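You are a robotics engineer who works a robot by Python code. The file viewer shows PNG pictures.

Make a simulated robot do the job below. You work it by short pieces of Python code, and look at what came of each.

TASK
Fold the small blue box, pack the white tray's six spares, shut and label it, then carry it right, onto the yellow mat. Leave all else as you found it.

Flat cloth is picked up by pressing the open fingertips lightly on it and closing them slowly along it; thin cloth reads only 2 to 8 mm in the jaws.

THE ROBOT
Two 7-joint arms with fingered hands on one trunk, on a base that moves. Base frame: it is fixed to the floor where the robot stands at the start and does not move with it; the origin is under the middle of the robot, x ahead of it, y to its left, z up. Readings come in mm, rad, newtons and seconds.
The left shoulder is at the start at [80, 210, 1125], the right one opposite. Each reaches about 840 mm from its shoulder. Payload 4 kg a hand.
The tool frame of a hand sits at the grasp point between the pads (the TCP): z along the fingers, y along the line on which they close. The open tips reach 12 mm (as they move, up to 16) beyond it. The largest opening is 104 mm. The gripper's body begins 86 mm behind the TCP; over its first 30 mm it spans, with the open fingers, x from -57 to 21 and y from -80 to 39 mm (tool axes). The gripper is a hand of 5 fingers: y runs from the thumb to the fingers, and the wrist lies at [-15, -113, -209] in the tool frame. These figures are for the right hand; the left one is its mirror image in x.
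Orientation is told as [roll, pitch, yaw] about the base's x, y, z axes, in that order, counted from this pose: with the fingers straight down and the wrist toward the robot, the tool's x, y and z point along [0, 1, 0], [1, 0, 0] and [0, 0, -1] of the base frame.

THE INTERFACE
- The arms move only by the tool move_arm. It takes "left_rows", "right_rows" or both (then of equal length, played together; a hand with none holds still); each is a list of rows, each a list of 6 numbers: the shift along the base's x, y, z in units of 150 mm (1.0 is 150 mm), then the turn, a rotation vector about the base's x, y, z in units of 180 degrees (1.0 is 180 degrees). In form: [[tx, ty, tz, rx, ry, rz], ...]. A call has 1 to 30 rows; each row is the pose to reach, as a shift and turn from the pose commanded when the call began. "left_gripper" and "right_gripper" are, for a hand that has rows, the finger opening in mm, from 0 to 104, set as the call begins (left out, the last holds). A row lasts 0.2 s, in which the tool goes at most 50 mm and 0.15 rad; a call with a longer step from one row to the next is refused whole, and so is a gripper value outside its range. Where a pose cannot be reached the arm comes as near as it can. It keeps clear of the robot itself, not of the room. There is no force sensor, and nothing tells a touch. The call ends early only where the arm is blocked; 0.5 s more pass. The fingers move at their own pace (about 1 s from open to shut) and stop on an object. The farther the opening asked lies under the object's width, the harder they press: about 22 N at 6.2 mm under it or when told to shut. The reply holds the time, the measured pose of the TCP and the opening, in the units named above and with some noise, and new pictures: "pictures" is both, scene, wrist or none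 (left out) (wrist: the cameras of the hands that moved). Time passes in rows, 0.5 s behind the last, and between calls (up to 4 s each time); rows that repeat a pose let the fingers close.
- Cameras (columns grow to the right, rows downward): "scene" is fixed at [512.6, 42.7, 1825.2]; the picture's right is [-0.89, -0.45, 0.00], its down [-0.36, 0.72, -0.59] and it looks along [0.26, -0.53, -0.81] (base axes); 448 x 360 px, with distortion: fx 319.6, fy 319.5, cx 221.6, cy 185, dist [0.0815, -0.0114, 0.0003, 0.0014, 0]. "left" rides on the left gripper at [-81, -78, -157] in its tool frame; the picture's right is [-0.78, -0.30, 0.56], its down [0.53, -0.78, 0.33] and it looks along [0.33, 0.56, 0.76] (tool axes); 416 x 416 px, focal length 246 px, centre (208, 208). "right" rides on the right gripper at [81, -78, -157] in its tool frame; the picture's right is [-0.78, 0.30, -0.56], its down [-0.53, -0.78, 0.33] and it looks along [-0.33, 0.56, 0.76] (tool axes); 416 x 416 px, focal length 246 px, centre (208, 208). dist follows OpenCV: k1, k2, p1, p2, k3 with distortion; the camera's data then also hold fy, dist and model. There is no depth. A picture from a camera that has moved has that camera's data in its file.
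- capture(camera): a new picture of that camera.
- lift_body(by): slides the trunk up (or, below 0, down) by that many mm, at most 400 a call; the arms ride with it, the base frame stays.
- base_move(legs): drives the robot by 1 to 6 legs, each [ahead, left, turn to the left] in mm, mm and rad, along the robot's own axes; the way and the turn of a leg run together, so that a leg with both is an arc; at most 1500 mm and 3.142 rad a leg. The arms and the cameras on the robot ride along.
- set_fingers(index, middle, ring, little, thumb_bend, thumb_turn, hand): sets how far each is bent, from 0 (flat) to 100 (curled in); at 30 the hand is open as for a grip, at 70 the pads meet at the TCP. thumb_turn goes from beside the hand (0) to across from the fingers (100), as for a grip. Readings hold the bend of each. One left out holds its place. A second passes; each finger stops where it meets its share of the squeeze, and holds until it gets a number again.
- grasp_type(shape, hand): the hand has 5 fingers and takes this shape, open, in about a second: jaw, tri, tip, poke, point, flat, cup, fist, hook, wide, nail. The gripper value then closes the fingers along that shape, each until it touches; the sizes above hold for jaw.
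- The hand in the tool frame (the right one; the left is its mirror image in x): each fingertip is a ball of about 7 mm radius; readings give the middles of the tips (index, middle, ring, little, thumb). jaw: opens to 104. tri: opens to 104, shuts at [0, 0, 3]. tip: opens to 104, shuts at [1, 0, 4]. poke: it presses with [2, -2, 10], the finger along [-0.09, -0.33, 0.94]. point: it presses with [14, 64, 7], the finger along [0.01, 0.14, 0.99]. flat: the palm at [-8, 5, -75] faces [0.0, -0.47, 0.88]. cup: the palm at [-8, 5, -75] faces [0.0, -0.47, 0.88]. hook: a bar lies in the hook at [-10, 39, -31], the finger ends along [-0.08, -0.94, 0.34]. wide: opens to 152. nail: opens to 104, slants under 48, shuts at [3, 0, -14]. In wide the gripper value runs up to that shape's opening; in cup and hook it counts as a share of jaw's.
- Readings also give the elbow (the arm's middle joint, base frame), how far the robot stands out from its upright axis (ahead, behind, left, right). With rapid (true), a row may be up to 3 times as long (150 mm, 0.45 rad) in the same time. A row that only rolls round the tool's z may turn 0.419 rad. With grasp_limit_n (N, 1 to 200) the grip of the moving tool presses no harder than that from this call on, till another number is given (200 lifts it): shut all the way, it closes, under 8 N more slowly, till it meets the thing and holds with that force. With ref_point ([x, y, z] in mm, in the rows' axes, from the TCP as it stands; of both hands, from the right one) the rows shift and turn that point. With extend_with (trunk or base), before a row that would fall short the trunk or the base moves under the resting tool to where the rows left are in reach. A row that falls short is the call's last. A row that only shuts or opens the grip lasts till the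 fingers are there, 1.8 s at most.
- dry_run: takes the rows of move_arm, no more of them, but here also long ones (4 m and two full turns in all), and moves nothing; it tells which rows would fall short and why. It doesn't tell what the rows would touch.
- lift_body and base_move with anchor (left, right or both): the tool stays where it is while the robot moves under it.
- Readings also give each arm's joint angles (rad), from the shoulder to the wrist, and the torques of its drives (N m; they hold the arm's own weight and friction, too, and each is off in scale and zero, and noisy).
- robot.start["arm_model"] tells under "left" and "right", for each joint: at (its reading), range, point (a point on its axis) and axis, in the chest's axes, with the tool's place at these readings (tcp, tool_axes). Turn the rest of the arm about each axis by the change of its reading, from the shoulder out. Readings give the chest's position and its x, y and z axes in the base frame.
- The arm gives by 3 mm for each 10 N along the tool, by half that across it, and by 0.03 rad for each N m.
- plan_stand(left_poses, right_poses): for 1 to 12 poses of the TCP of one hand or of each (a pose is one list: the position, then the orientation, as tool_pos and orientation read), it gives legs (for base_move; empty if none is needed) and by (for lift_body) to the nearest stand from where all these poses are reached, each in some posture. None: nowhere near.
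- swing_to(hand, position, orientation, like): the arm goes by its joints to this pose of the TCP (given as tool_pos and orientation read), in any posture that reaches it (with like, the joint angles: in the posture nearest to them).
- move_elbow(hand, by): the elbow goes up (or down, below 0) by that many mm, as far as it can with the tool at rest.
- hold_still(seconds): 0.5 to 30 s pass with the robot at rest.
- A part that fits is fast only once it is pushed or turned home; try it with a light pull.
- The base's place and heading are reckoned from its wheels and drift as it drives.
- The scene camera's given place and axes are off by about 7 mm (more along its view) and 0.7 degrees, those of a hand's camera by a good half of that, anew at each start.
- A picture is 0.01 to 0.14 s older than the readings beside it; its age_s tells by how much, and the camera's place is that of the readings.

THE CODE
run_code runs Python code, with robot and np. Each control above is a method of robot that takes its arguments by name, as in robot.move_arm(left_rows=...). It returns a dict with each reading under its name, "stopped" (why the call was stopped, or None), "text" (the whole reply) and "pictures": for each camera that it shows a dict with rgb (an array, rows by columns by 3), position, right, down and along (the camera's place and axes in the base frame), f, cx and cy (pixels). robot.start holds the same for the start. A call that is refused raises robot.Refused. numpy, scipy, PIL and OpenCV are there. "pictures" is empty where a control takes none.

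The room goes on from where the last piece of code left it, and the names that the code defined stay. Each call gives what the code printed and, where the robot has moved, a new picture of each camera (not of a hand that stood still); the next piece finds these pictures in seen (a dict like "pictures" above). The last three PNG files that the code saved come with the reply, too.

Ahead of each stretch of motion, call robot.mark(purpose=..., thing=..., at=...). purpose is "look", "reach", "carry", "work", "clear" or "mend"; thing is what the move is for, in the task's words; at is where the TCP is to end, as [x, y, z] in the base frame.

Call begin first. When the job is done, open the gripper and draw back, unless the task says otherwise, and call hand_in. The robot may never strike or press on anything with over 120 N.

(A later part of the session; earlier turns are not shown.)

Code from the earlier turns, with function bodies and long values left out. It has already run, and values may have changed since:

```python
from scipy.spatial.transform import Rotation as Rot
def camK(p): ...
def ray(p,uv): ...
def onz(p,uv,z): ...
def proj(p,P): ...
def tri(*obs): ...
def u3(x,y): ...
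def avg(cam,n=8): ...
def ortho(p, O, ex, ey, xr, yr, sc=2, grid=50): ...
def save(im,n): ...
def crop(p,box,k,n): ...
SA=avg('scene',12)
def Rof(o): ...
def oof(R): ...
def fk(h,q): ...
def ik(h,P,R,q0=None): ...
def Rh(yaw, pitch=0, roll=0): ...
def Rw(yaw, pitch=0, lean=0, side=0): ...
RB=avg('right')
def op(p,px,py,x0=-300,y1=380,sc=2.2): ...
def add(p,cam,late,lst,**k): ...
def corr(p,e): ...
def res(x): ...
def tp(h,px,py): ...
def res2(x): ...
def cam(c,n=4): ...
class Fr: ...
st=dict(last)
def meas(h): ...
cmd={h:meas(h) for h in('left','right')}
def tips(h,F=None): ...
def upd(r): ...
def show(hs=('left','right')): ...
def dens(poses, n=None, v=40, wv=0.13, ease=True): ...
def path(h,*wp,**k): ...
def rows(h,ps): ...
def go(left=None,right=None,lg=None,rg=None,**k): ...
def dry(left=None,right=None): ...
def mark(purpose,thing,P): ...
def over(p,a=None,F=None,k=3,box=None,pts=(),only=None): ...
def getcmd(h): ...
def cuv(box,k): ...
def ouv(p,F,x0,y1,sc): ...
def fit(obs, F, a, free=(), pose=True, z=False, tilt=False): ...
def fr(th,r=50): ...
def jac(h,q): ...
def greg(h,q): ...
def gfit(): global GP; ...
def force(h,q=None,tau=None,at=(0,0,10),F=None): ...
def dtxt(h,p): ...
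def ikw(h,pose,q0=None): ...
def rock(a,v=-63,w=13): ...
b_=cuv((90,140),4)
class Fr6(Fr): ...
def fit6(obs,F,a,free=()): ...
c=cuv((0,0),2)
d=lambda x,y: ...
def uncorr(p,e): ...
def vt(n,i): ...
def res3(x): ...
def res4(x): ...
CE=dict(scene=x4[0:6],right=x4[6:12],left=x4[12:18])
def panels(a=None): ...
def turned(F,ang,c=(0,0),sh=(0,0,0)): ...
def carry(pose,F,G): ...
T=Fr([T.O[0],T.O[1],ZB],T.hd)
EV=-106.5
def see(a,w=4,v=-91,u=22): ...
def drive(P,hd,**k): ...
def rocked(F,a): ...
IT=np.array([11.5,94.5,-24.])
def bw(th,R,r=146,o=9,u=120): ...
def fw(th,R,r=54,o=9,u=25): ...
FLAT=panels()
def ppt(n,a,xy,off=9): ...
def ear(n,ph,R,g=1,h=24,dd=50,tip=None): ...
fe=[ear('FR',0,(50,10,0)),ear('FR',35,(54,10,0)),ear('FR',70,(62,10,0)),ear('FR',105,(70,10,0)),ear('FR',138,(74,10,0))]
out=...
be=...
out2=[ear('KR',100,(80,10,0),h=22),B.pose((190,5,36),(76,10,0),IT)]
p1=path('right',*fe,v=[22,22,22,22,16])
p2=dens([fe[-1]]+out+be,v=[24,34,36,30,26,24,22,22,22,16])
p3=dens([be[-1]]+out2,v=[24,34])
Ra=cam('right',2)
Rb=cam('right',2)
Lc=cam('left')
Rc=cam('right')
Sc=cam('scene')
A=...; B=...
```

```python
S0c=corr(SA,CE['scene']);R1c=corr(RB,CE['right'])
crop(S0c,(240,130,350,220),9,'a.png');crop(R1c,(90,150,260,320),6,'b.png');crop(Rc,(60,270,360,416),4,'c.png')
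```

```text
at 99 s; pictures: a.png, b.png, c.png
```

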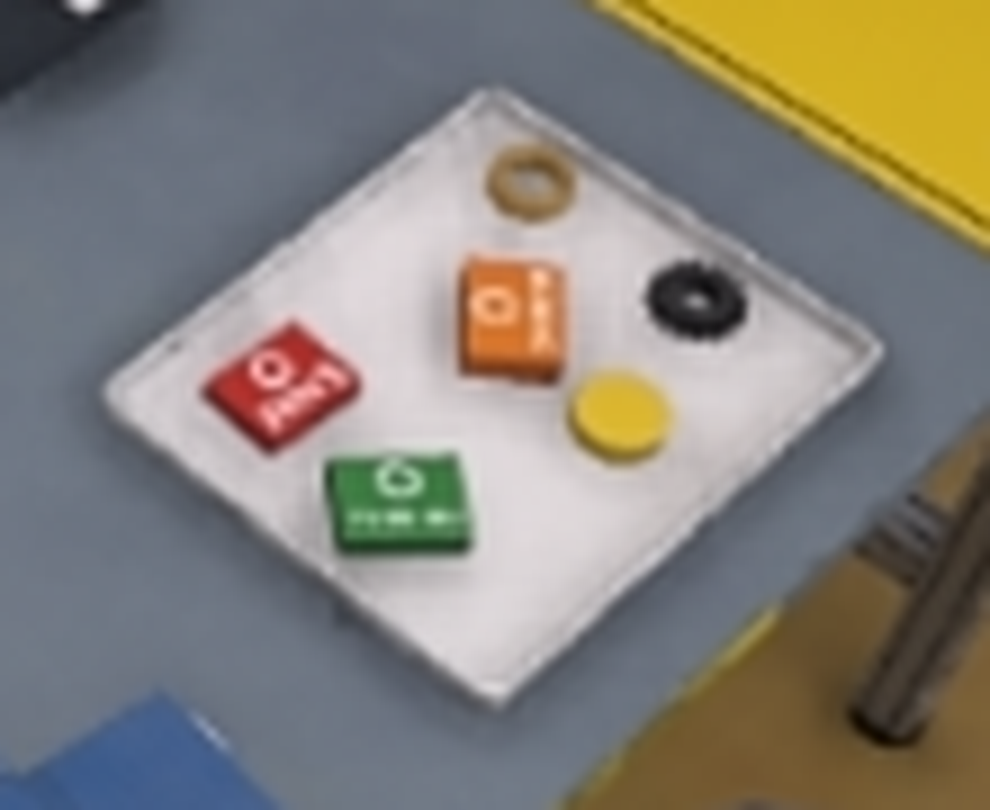

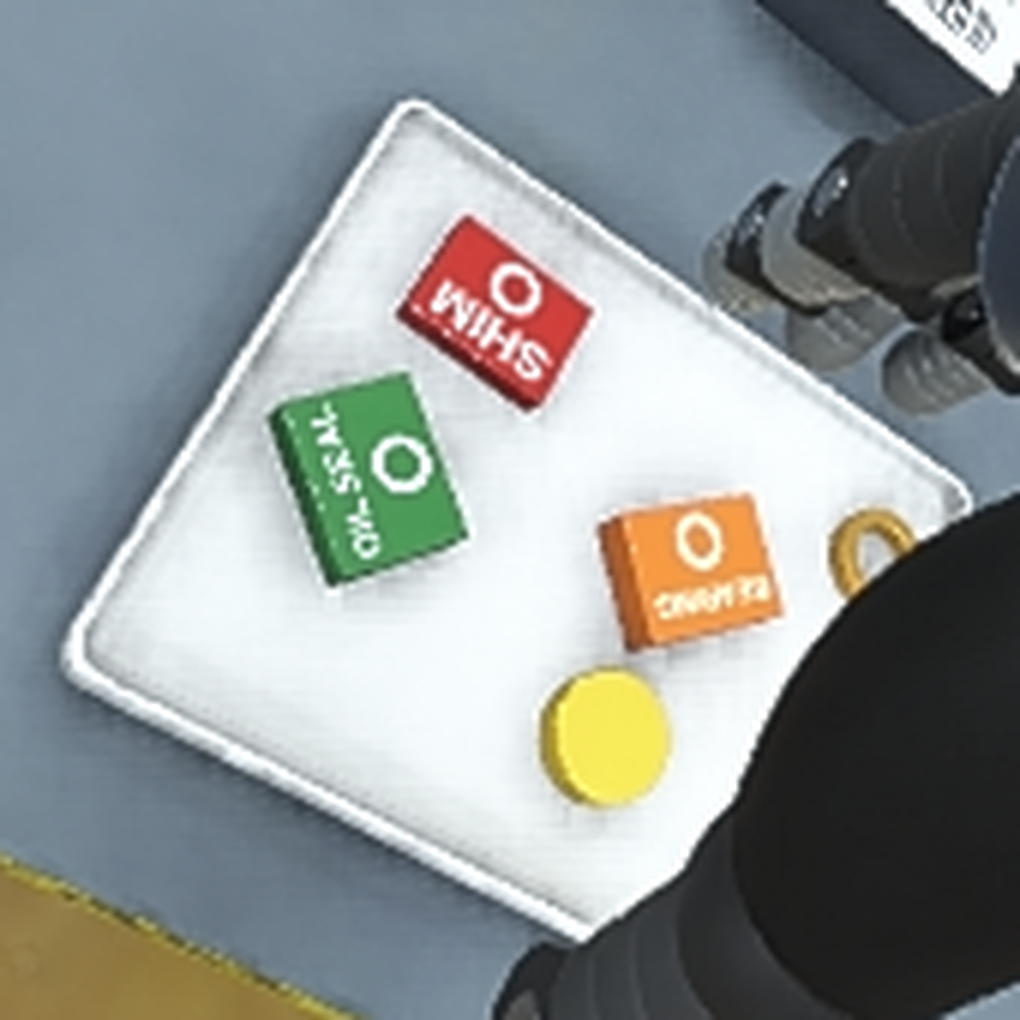

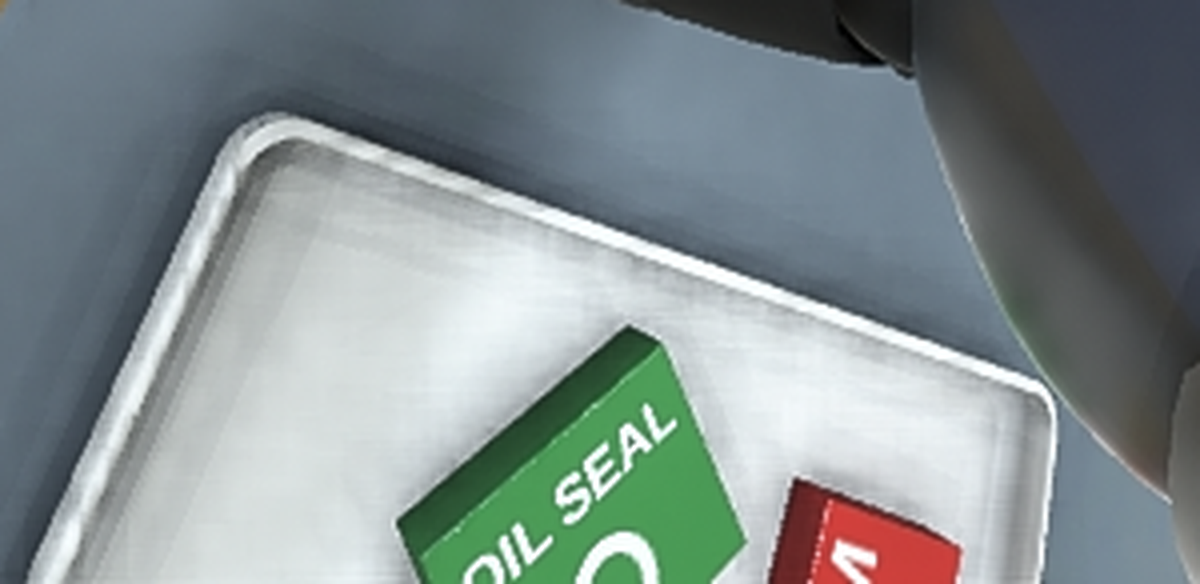

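```python
s_=cuv((240,130),9);r1_=cuv((90,150),6);rc_=cuv((60,270),4);Rtray=Rc
for nm,ob_ in dict(FL=[(S0c,s_(495,700)),(R1c,r1_(70,665)),(Rc,rc_(262,125))],BL=[(S0c,s_(107,398)),(R1c,r1_(412,103)),(Rc,rc_(1047,395))],BR=[(S0c,s_(492,90)),(R1c,r1_(968,492))],
  g_top1=[(R1c,r1_(283,406)),(Rc,rc_(662,343))],g_top2=[(R1c,r1_(410,373)),(Rc,rc_(747,542))],g_bot1=[(R1c,r1_(268,414)),(Rc,rc_(630,324))],g_top3=[(R1c,r1_(345,580)),(Rc,rc_(420,553))],r_top1=[(R1c,r1_(404,307)),(Rc,rc_(833,492))],r_top2=[(R1c,r1_(470,215)),(Rc,rc_(961,548))],r_bot=[(R1c,r1_(396,318)),(Rc,rc_(795,479))],
  o1=[(S0c,s_(474,257)),(R1c,r1_(752,492))],o2=[(S0c,s_(563,262)),(R1c,r1_(784,614))],y=[(S0c,s_(623,412)),(R1c,r1_(613,738))],ring=[(S0c,s_(531,180)),(R1c,r1_(875,555))]).items():
    X,e=tri(*ob_);print(nm,T.loc(X).round(1),B.loc(X).round(0),e)
```

```text
FL [354.6 -62.4  10. ] [330. -54.  10.] [0.3, 0.9, 0.6]
BL [355.3 153.1   9.6] [364. 158.  10.] [1.4, 2.3, 0.9]
BR [615.6 149.9  16.7] [621. 114.  17.] [1.0, 1.0]
g_top1 [369.8  36.4   3. ] [360.  41.   3.] [0.3, 0.3]
g_top2 [399.7  68.4   5.3] [395.  68.   5.] [0.2, 0.2]
g_bot1 [369.8  40.2 -15.4] [361.  45. -15.] [0.0, 0.0]
g_top3 [413.5  -0.3  -2.4] [398.  -2.  -2.] [0.7, 0.7]
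r_top1 [386.9  85.8   9.1] [385.  87.   9.] [0.1, 0.1]
r_top2 [392.5 134.3   4.4] [398. 134.   4.] [0.0, 0.0]
r_bot [389.4  90.3  -7.3] [388.  91.  -7.] [0.2, 0.2]
o1 [516.6  84.1  32. ] [513.  65.  32.] [1.1, 1.1]
o2 [551.1  58.8  19.7] [543.  35.  20.] [0.3, 0.3]
y [508.9  -8.   11.9] [491. -25.  12.] [0.6, 0.6]
ring [581.2 100.4  18.4] [579.  71.  18.] [0.0, 0.0]
at 99 s; pictures: none, as the robot has not moved
```

```python
th=B.P(-42,-57,0);tu,tv,_=T.loc(th);print(tu,tv)
def see(a,w=4,v=tv+40,u=tu):
    t=np.radians(a);dv,dw=v-EV,w+3
    return T.pose((u,EV+dv*np.cos(t)-dw*np.sin(t),-3+dv*np.sin(t)+dw*np.cos(t)),(0,-a))
pl=path('left',(cmd['left'][0]+[0,0,22],cmd['left'][1]),B.pose((-200,20,34),(-18,0,0,-6)),see(0,30,u=tu-8),see(0,14),see(0,4),see(7),see(14),see(21),v=[11,30,42,14,7,10,10,10],wv=.125)
Rp=B.pose((282,50,26),(86,10,0),IT)
pr=path('right',B.pose((260,40,42),(84,10,0),IT),Rp,v=[25,14])
print(dtxt('left',pl),dtxt('right',pr),len(pl))
mark('work','small blue box',pl[-1][0])
go(pl,pr,lg=66);show()
Lc=cam('left');Rc=cam('right');Sc=cam('scene')
G=rocked(B,21)
save(np.hstack([over(Lc,A,G,k=2),over(Rc,A,G,k=2)]),'a.png');save(over(Sc,A,G,k=4,box=(90,140,330,360)),'b.png')
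print(B.loc(G.P(257,52,0)),B.loc(G.P(257,68,0)))
```

```text
-12.314994934592209 -123.17350237485547
every row is in reach every row is in reach 14
t 103.4 stopped None
left tcp [-34.2 -23.4  20.5] err [ 2.2 -1.9  8.6] rot [0.7 0.5 0.7] gap 62.8 bend [47.0, 46.0, 45.0, 44.0, 46.0, 100.0]
  tips [[-22.3, 11.8, 30.2], [-39.7, 14.4, 30.1], [-55.5, 18.5, 34.6], [-71.0, 17.8, 47.1], [-40.7, -60.5, 3.1]]
  q [-0.365, -0.099, -0.216, 1.927, -0.496, -0.934, 0.545] tau [0.51, 1.82, 0.15, 1.52, -0.1, 0.24, -0.06]
right tcp [379.4  54.4  18.3] err [-0.4 -0.3 -0.5] rot [-0.1  0.2 -0. ] gap 50.4 bend [0.0, 100.0, 100.0, 99.0, 99.0, 87.0]
  tips [[280.0, 49.4, 26.7], [377.9, 64.3, 75.6], [379.1, 79.3, 82.7], [380.0, 92.1, 84.9], [342.8, 38.2, 39.6]]
  q [0.869, 1.255, -1.45, 0.778, 1.733, -1.463, -1.665] tau [0.18, 16.77, 4.53, 0.52, 1.0, -0.17, 0.14]
[255.4   41.9   49.17] [255.24  56.86  54.83]
at 103 s; pictures: scene, right, left, a.png, b.png
```

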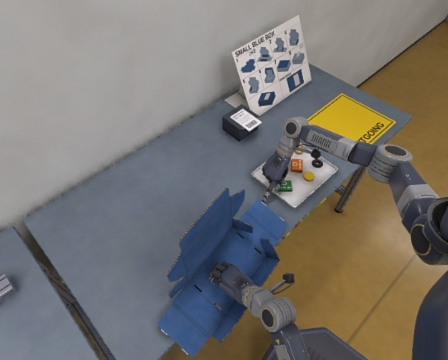

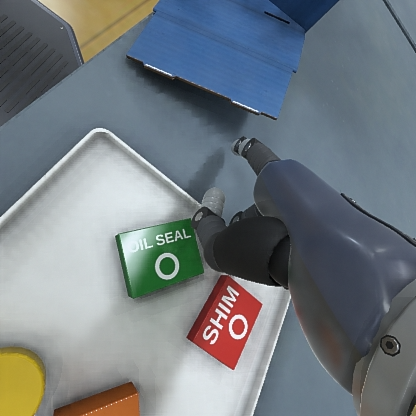

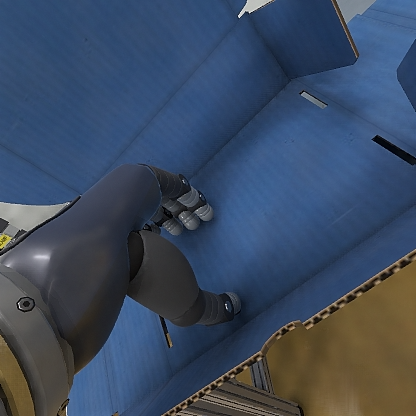

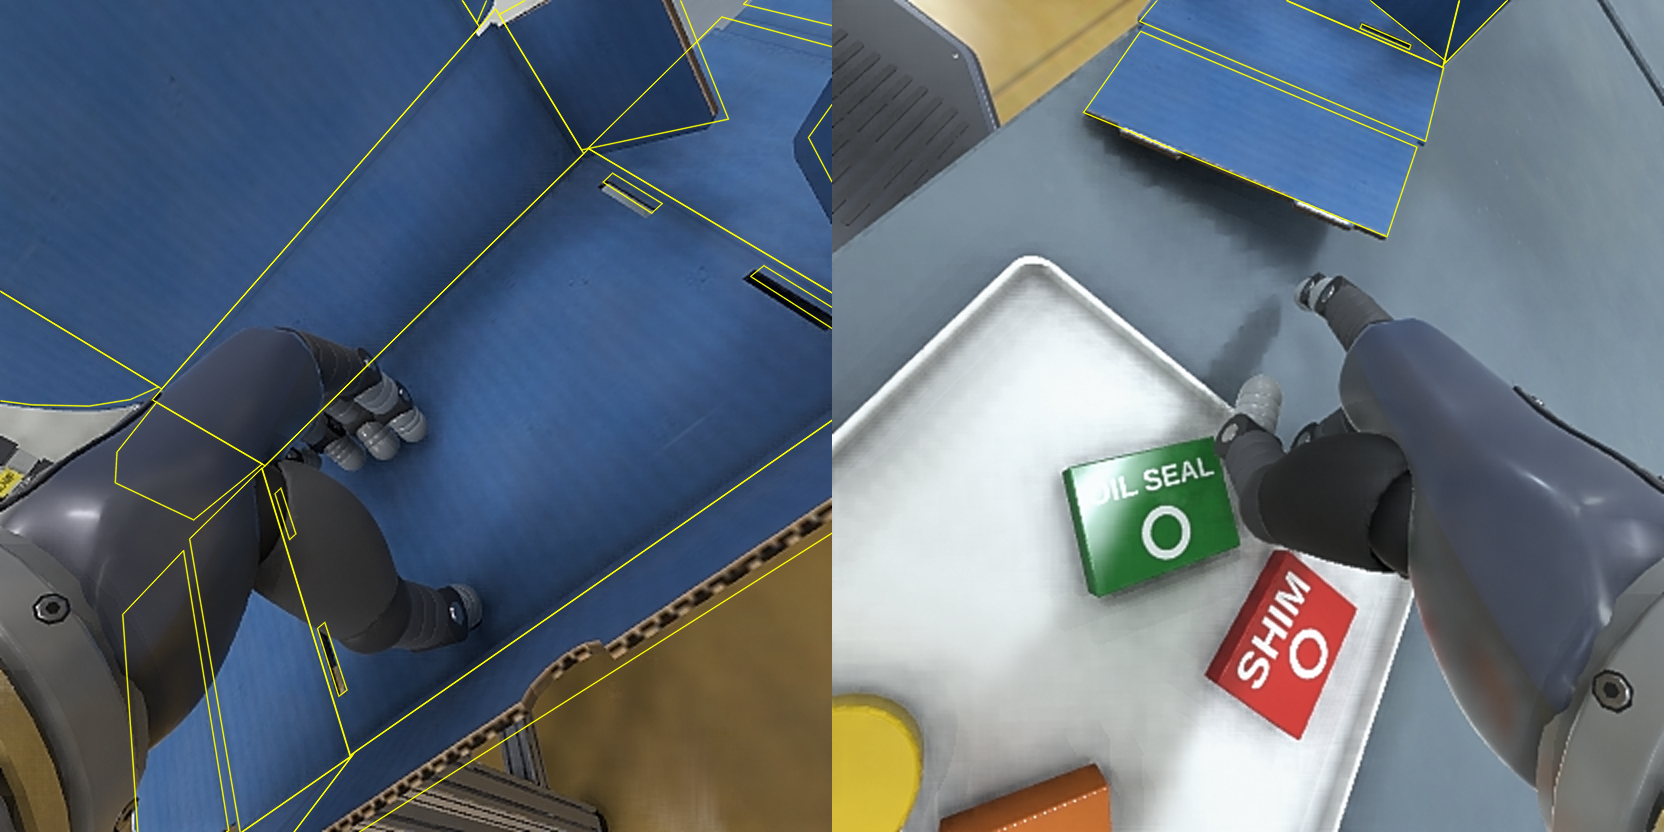

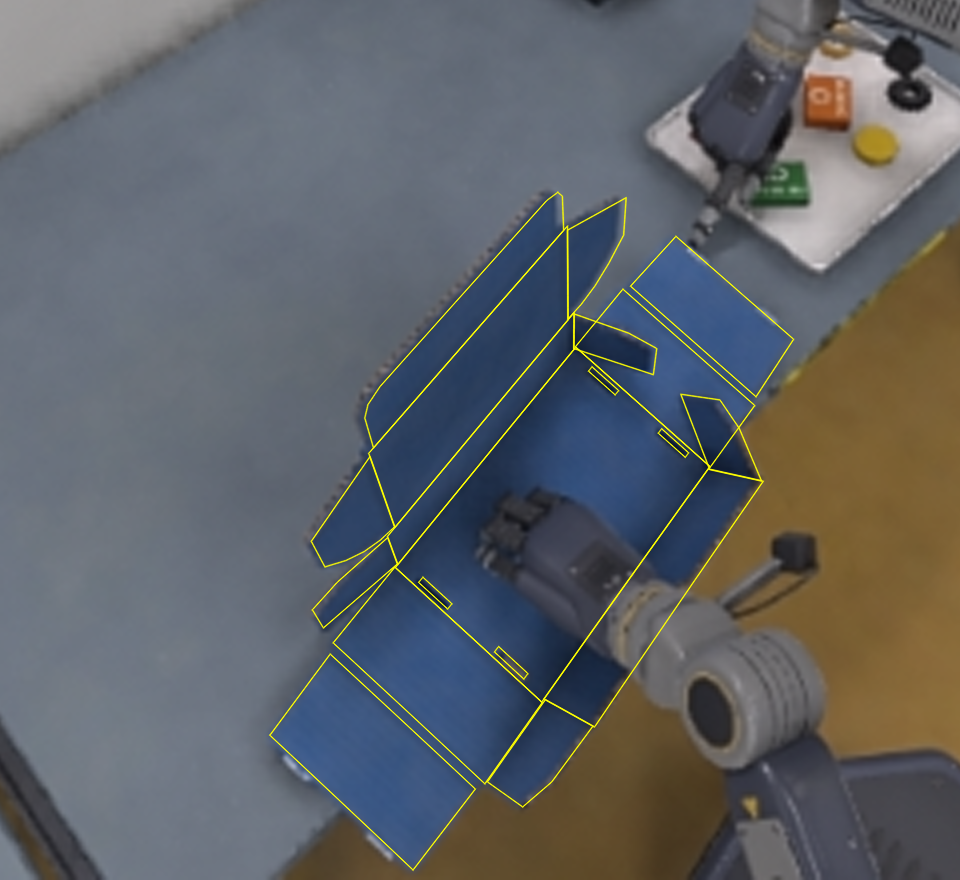

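```python
def sw(th,r,R,v=20,o=9,g=1,tip=None):
    t=np.radians(th);return B.pose((g*(115.3+r*np.cos(t)+o*np.sin(t)),v,r*np.sin(t)-o*np.cos(t)),R,IT if tip is None else tip)
ent=path('right',B.pose((258,47,19),(86,8,0),IT),B.pose((235,46,15),(86,6,0),IT),v=14)
unr=path('left',see(14,3),see(7,1),see(0,-1),see(-3,-2),v=10,wv=.125)
arc=dens([ent[-1],sw(22,118,(86,-4,0),42),sw(38,105,(86,-10,0),32),sw(58,82,(86,-8,0),20),sw(78,60,(86,-2,0),12),sw(93,56,(86,2,0),10)],v=[16,22,24,22,12])
pr=ent+[ent[-1]]*len(unr)+arc
t=dtxt('right',pr);print(t,len(pr));assert 'every' in t
mark('work','small blue box',arc[-1][0])
go([cmd['left']]*len(ent)+unr,pr);show();print(force('left'))
Lc=cam('left');Rc=cam('right');Sc=cam('scene')
A.update(SR=92,IR=10,FR=92,KR=92)
save(np.hstack([over(Lc,A,k=2),over(Rc,A,k=2)]),'a.png');save(over(Sc,A,k=4,box=(90,140,330,360)),'b.png')
```

```text
every row is in reach 15
t 106.9 stopped None
left tcp [-33.8 -15.8  13.7] err [ 1.9  1.6 16.9] rot [-0.6 -2.4  0.4] gap 64.4 bend [46.0, 45.0, 45.0, 44.0, 45.0, 99.0]
  tips [[-21.8, 20.3, 9.8], [-39.1, 25.7, 9.8], [-54.7, 28.5, 13.1], [-69.7, 32.5, 25.8], [-40.2, -56.1, 11.0]]
  q [-0.332, 0.208, -0.176, 1.792, -0.195, -1.405, 0.354] tau [0.04, -2.21, -0.37, -3.9, 0.61, -1.26, -0.12]
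right tcp [218.1  13.   36.4] err [ 0.9 -1.8  0.7] rot [-0.   0.2 -0.2] gap 48.0 bend [1.0, 100.0, 100.0, 99.0, 99.0, 87.0]
  tips [[123.1, 7.1, 54.3], [224.7, 22.3, 93.4], [226.9, 37.2, 100.4], [228.2, 50.0, 102.6], [184.8, -3.3, 62.4]]
  q [0.923, 1.141, -1.485, 1.286, 1.71, -1.309, -1.25] tau [-0.65, 12.16, 5.83, 1.71, 2.08, 0.31, 0.09]
[  1.1   0.6 -22.9]
at 107 s; pictures: scene, right, left, a.png, b.png
```

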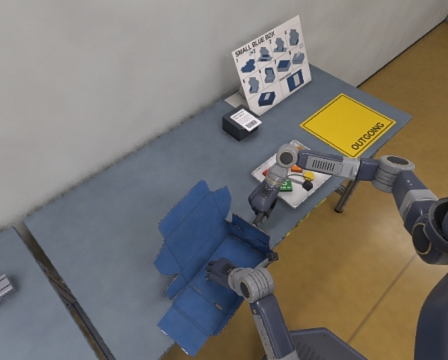

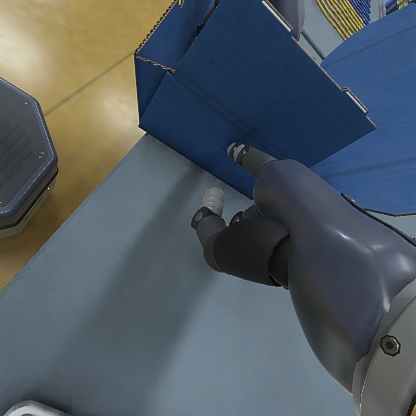

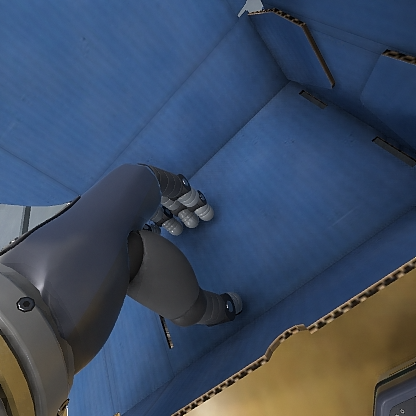

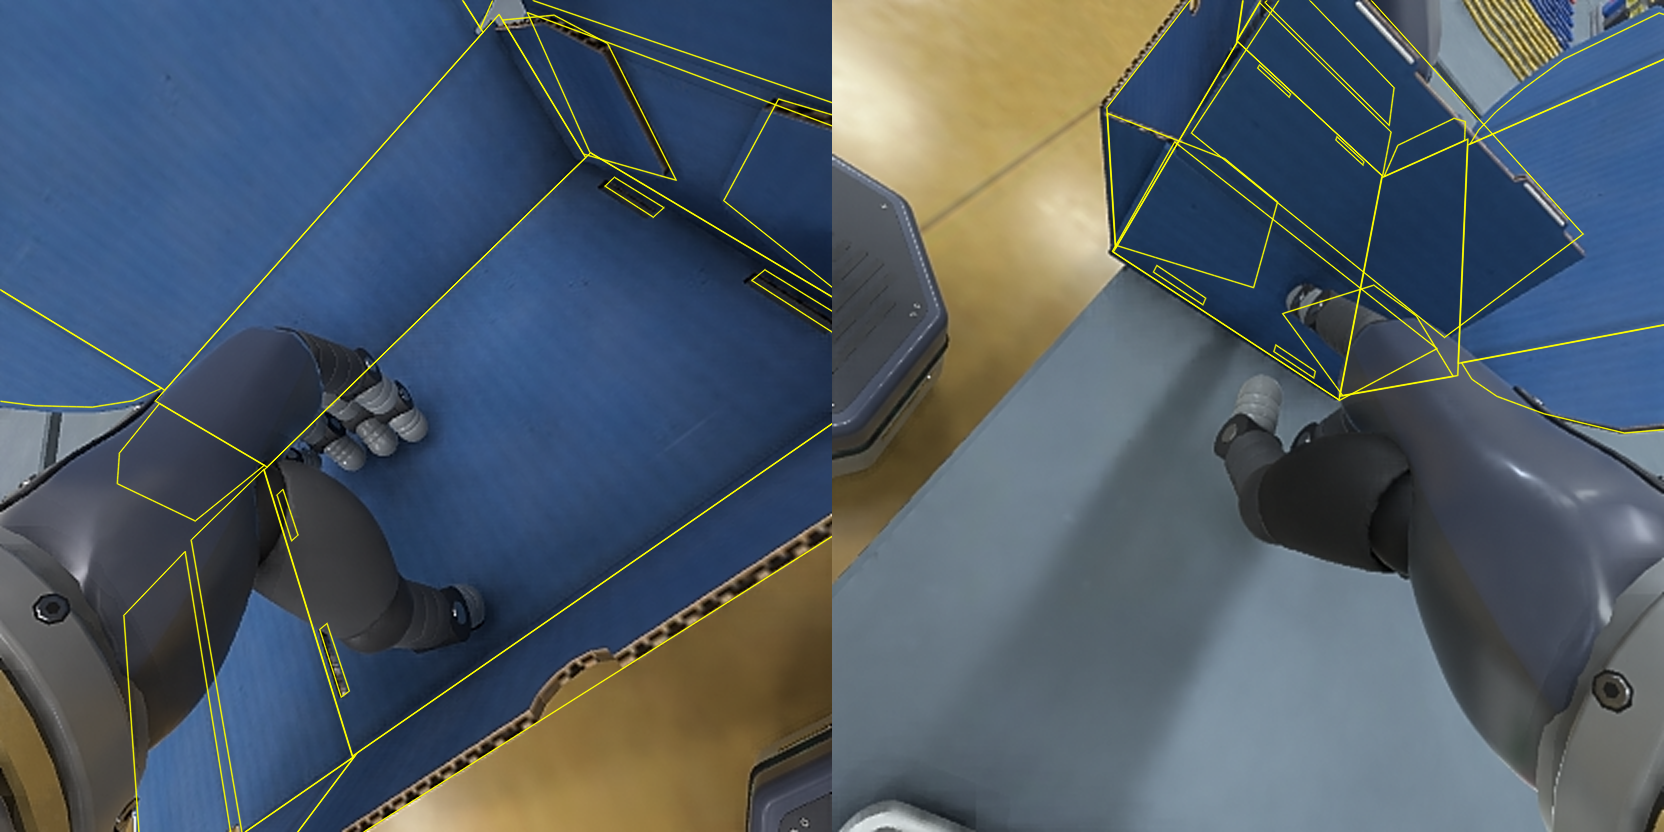

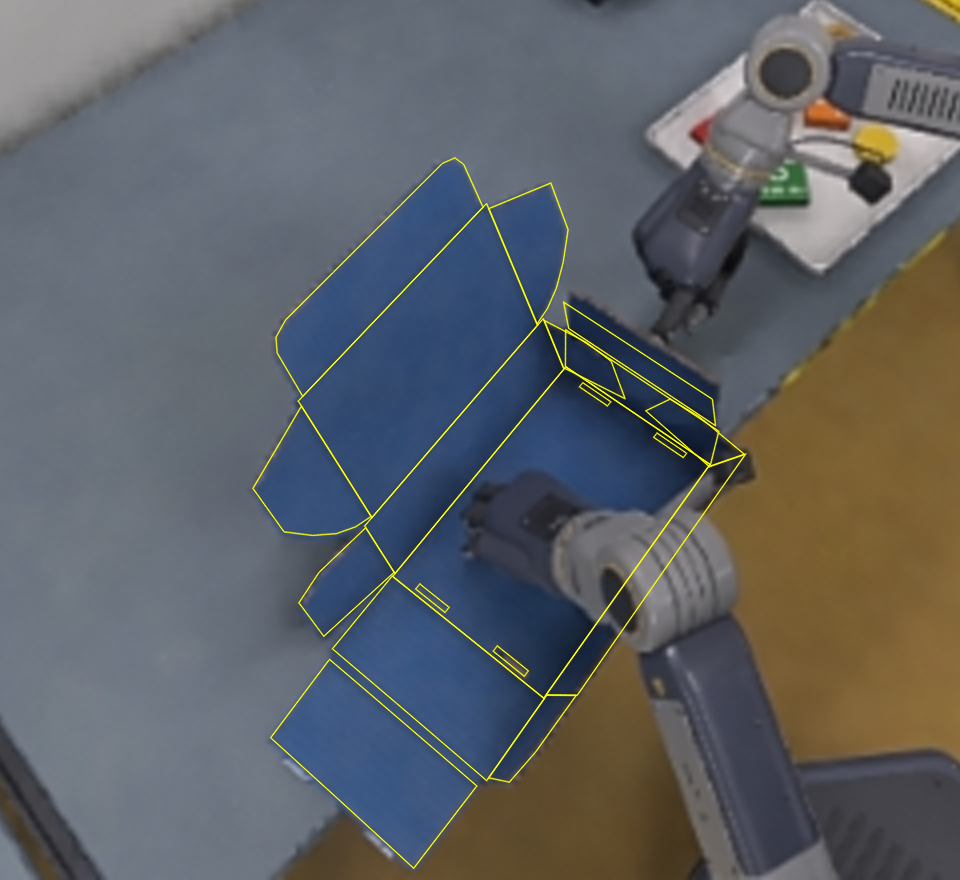

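```python
back=path('right',B.pose((160,10,48),(86,-3,0),IT),B.pose((215,8,45),(86,-8,0),IT),B.pose((272,4,62),(87,-12,0),IT),B.pose((250,-16,150),(89,-20,0),IT) if False else B.pose((278,-12,100),(88,-18,0),IT),v=[20,26,28,26])
t=dtxt('right',back);print(t,len(back));assert 'every' in t
mark('reach','small blue box',back[-1][0])
go(right=back)
P,R=meas('right');print([B.loc(P+R@np.array(x)).round(0) for x in[(0,-60,11),(6,59,11)]])
Lc=cam('left');Rc=cam('right');Sc=cam('scene')
A.update(SR=38,IR=5,FR=72,KR=72)
save(np.hstack([over(Lc,A,k=2),over(Rc,A,k=2)]),'a.png');save(over(Sc,A,k=4,box=(90,140,330,360)),'b.png')
```

```text
every row is in reach 8
[array([416.,  -7.,  20.]), array([302.,  -9.,  56.])]
at 110 s; pictures: scene, right, a.png, b.png
```

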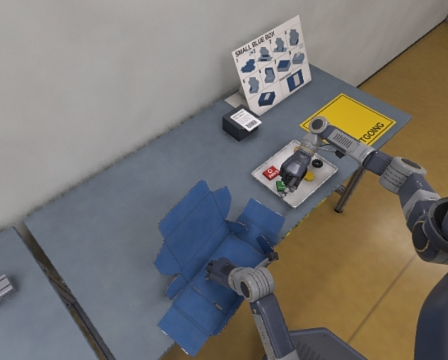

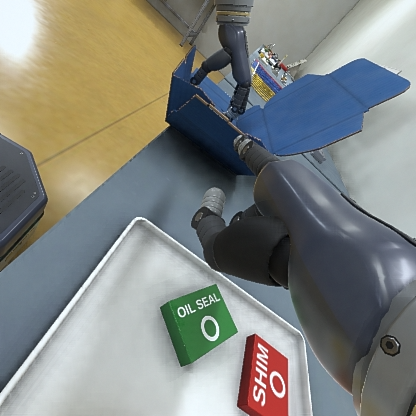

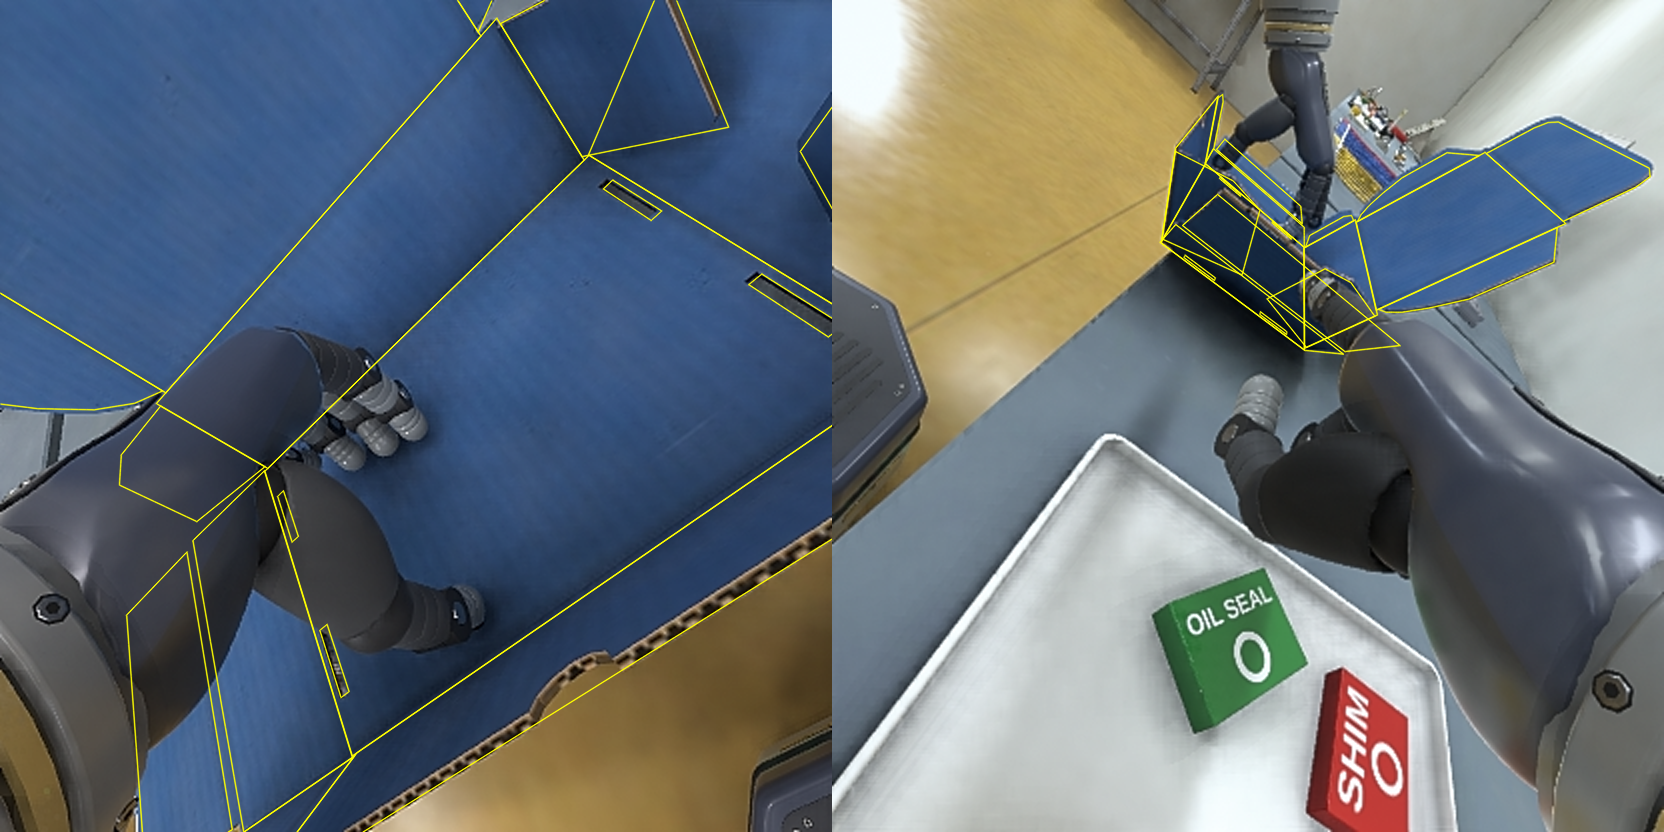

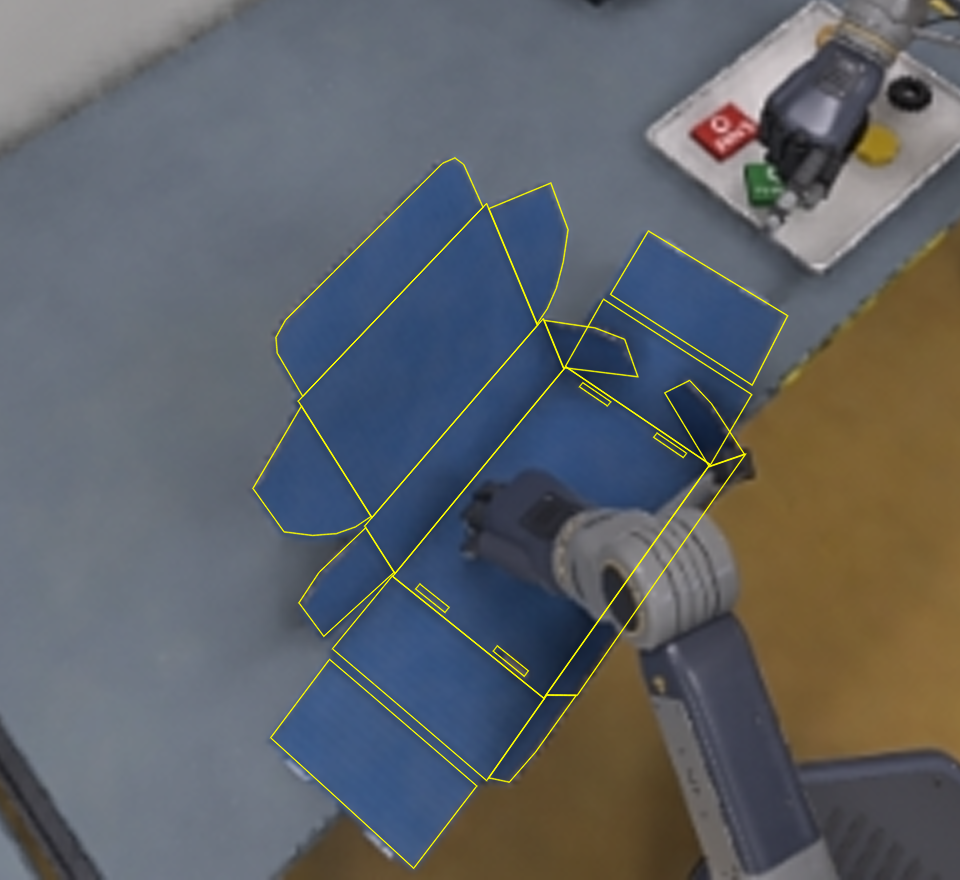

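```python
import inspect
names=['cam','over','panels','ppt','fit','path','dens','go','dtxt','mark','see','rocked','sw','ear','upd','tips','show','force','drive','crop','save','ortho','meas','getcmd','carry','turned']
print(A)
print({k:v for k,v in st.items() if k not in('text','pictures')})
print(cmd)
ps=cam('scene',4); pr=cam('right',3); pl=cam('left',3)
crop(ps,(0,0,448,360),2,'s.png')
from PIL import Image
Image.fromarray(np.hstack([pl['rgb'],pr['rgb']]).astype(np.uint8)).resize((1664,832),Image.LANCZOS).save('h.png')
```

```text
cam (c, n=4)
over (p, a=None, F=None, k=3, box=None, pts=(), only=None)
panels (a=None)
ppt (n, a, xy, off=9)
fit (obs, F, a, free=(), pose=True, z=False, tilt=False)
dens (poses, n=None, v=40, wv=0.13, ease=True)
go (left=None, right=None, lg=None, rg=None, **k)
dtxt (h, p)
mark (purpose, thing, P)
see (a, w=4, v=np.float64(-83.17350237485547), u=np.float64(-12.314994934592209))
rocked (F, a)
sw (th, r, R, v=20, o=9, g=1, tip=None)
ear (n, ph, R, g=1, h=24, dd=50, tip=None)
upd (r)
tips (h, F=None)
show (hs=('left', 'right'))
force (h, q=None, tau=None, at=(0, 0, 10), F=None)
drive (P, hd, **k)
crop (p, box, k, n)
save (im, n)
ortho (p, O, ex, ey, xr, yr, sc=2, grid=50)
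meas (h)
getcmd (h)
carry (pose, F, G)
turned (F, ang, c=(0, 0), sh=(0, 0, 0))
{'F': np.float64(67.02213547447616), 'K': np.float64(69.7544201411682), 'L': np.float64(-0.18173106030374375), 'LR': np.float64(9.977398866842707), 'KR': 72, 'KL': np.float64(-10.710728113549939), 'FR': 72, 'SR': 38, 'IR': 5}
{'stopped': None, 'time_s': 109.7, 'left_tool_pos': [654.2, -282.2, 835.0], 'left_orientation': [0.013, 0.01, -0.346], 'left_finger_gap': 64.9, 'left_shape': 'jaw', 'left_bend': [46.0, 45.0, 45.0, 44.0, 45.0, 99.0], 'left_fingertips': [[-6.5, 37.6, 3.5], [11.4, 40.3, 3.6], [27.3, 40.7, 0.3], [42.7, 42.3, -12.3], [0.3, -40.7, 3.1]], 'left_joint angles': [-0.333, 0.209, -0.178, 1.791, -0.201, -1.408, 0.358], 'left_joint torques': [0.46, -2.23, -0.14, -4.08, 0.7, -1.42, -0.14], 'left_elbow': [361.4, -53.5, 904.0], 'right_tool_pos': [587.1, -672.5, 869.7], 'right_orientation': [0.005, -0.308, 1.341], 'right_finger_gap': 53.3, 'right_shape': 'fingers', 'right_bend': [0.0, 100.0, 100.0, 99.0, 99.0, 87.0], 'right_fingertips': [[11.4, 99.0, -27.7], [-9.6, -7.9, -56.8], [-24.6, -9.3, -63.8], [-37.5, -9.7, -66.0], [18.8, 31.1, -27.1]], 'right_joint angles': [1.026, 1.141, -1.304, 0.73, 1.995, -1.731, -1.871], 'right_joint torques': [0.37, 16.59, 4.22, 1.13, 1.53, -0.39, 0.1], 'right_elbow': [297.8, -706.2, 1072.6], 'trunk travel left (down, up)': [-575.0, 265.0], 'robot x, y, heading': [197.6, -219.7, -0.216], 'stands out': [540.0, 270.0, 291.0, 583.0], 'chest position': [197.6, -221.5, 1200.3], 'chest axes': [[0.9767, -0.2147, 0.0015], [0.2147, 0.9767, 0.0011], [-0.0017, -0.0008, 1.0]], 'right hand out of reach, approached as far as the arm can': 'row 13 (row 13: joint 4 at its end (1 is at the shoulder); short by 16.0 mm and 0.07 rad)', "left joints allow a turn about the tool's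 z of": [3.665, -2.967], "right joints allow a turn about the tool's z of": [4.712, -1.047]}
{'left': (array([ 652.58, -279.9 ,  818.07]), array([[ 0.35,  0.94, -0.05],
       [ 0.94, -0.35,  0.02],
       [ 0.  , -0.05, -1.  ]])), 'right': (array([ 588.69, -671.52,  869.26]), array([[-0.97,  0.22,  0.07],
       [ 0.23,  0.93,  0.3 ],
       [ 0.  ,  0.31, -0.95]]))}
at 110 s; pictures: s.png, h.png
```

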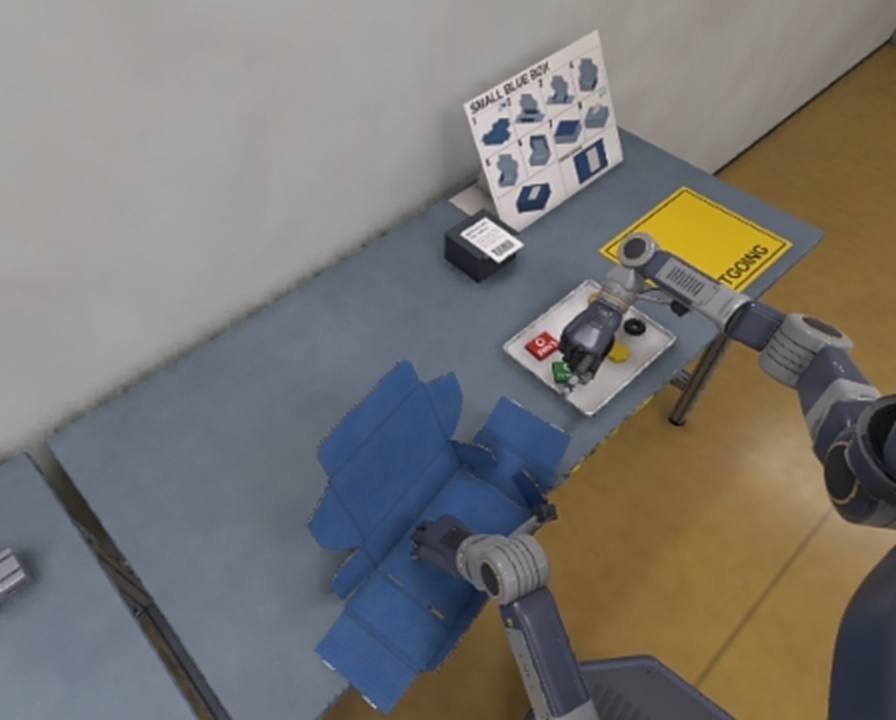

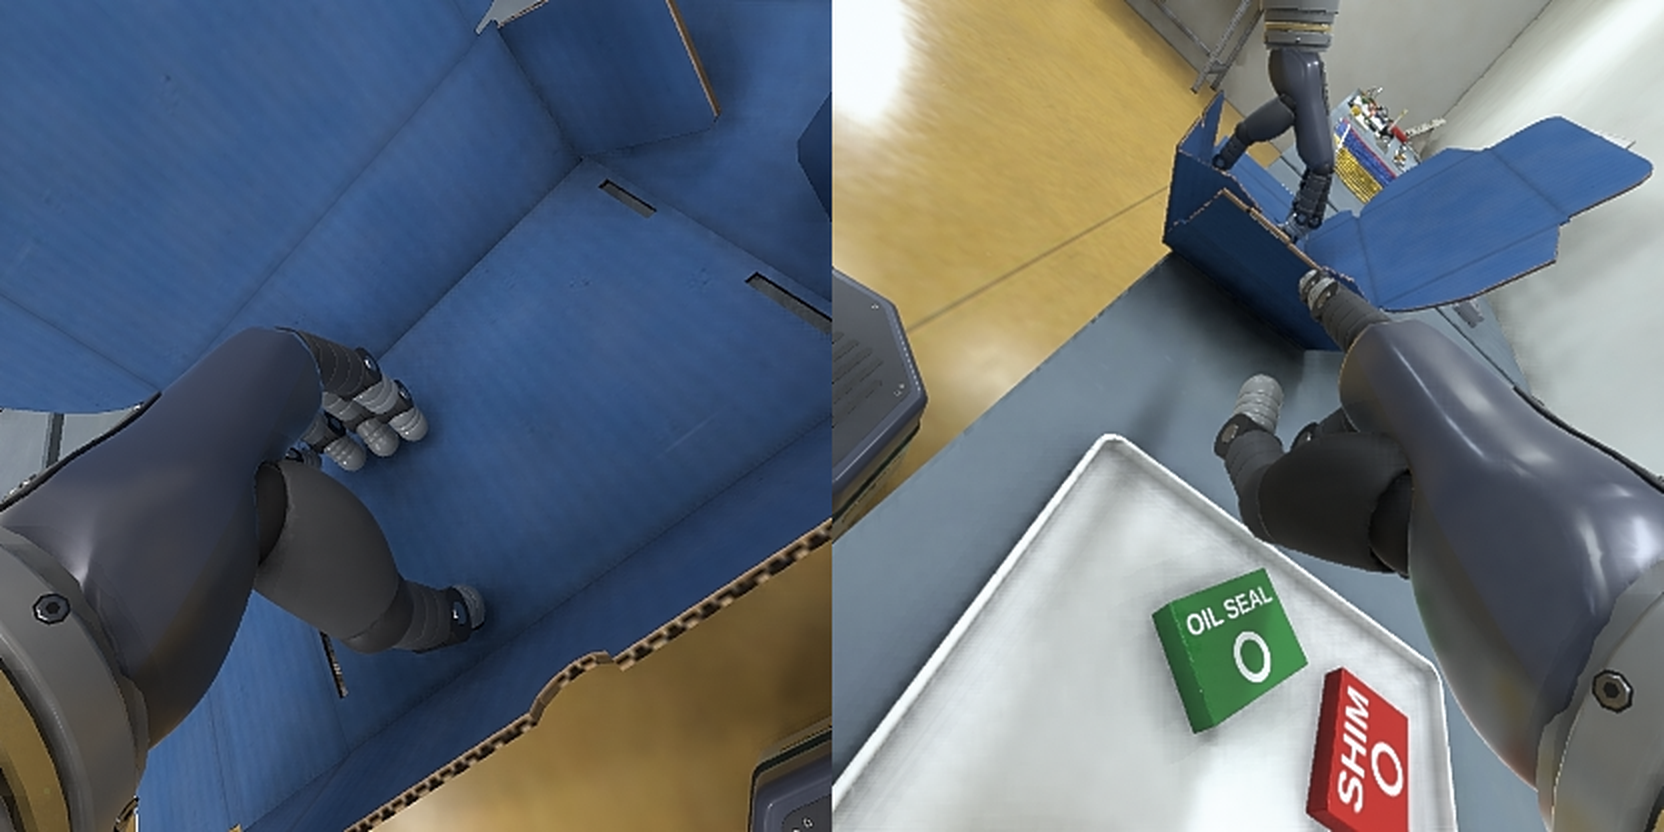

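```python
print({k:v.round(1).tolist() for k,v in FLAT.items()})
save(over(ps,A,k=4,box=(130,160,320,360)),'s.png')
save(np.hstack([over(pl,A,k=2),over(pr,A,k=2)]),'h.png')
print(robot.start['arm_model']['right'])
```

```text
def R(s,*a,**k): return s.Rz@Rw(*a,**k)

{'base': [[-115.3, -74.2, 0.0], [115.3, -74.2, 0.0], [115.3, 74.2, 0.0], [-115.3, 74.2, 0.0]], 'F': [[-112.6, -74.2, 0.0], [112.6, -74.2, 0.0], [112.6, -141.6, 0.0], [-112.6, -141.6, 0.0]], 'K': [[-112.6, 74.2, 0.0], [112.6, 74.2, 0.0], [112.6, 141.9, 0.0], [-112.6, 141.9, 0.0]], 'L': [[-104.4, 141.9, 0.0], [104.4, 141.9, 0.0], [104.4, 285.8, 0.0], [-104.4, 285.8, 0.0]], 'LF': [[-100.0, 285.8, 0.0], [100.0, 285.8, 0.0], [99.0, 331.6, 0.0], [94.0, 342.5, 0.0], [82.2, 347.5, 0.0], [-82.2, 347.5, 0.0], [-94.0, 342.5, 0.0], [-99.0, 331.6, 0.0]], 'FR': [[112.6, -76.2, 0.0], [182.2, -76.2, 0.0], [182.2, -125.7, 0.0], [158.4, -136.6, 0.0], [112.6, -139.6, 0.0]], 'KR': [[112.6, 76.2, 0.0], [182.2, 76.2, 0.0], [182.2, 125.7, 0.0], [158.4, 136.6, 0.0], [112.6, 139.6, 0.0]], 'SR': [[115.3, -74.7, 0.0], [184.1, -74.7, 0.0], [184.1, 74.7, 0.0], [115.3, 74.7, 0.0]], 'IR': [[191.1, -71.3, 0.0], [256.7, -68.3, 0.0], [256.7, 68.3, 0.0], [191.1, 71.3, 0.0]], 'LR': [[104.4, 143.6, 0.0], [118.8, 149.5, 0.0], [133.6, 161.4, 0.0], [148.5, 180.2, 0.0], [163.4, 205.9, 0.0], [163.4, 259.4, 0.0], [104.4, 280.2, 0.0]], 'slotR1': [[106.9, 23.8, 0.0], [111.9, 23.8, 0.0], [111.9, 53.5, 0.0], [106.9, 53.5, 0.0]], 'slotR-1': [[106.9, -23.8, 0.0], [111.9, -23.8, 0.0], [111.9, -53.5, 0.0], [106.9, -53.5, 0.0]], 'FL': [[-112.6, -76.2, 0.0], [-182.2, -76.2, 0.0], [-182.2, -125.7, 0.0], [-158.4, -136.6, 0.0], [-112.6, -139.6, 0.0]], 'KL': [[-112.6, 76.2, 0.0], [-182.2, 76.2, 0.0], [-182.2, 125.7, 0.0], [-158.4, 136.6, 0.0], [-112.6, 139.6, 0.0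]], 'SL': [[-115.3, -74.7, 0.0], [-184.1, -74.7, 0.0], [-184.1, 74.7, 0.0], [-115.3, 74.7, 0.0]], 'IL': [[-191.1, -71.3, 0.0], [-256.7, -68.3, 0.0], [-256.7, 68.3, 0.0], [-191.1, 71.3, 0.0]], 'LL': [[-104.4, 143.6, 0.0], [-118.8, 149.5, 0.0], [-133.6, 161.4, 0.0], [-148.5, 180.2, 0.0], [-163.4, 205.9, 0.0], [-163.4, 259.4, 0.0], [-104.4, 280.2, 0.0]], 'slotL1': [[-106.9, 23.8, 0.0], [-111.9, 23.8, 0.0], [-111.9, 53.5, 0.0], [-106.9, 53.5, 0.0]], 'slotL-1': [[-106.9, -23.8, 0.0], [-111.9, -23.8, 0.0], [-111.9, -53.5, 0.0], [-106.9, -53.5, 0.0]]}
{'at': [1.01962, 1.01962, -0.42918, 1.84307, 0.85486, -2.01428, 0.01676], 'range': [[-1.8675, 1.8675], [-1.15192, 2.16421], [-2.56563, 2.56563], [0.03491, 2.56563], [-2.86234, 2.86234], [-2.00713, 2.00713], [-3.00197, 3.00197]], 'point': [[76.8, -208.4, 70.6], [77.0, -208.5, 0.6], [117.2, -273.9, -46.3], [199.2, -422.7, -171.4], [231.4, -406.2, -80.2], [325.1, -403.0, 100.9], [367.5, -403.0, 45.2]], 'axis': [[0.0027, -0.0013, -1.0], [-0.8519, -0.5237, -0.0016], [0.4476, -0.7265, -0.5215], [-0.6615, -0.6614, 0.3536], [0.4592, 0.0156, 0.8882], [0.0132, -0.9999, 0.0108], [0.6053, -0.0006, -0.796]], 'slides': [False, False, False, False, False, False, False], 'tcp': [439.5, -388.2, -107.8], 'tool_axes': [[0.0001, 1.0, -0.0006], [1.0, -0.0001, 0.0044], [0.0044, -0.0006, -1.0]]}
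at 110 s; pictures: s.png, h.png
```

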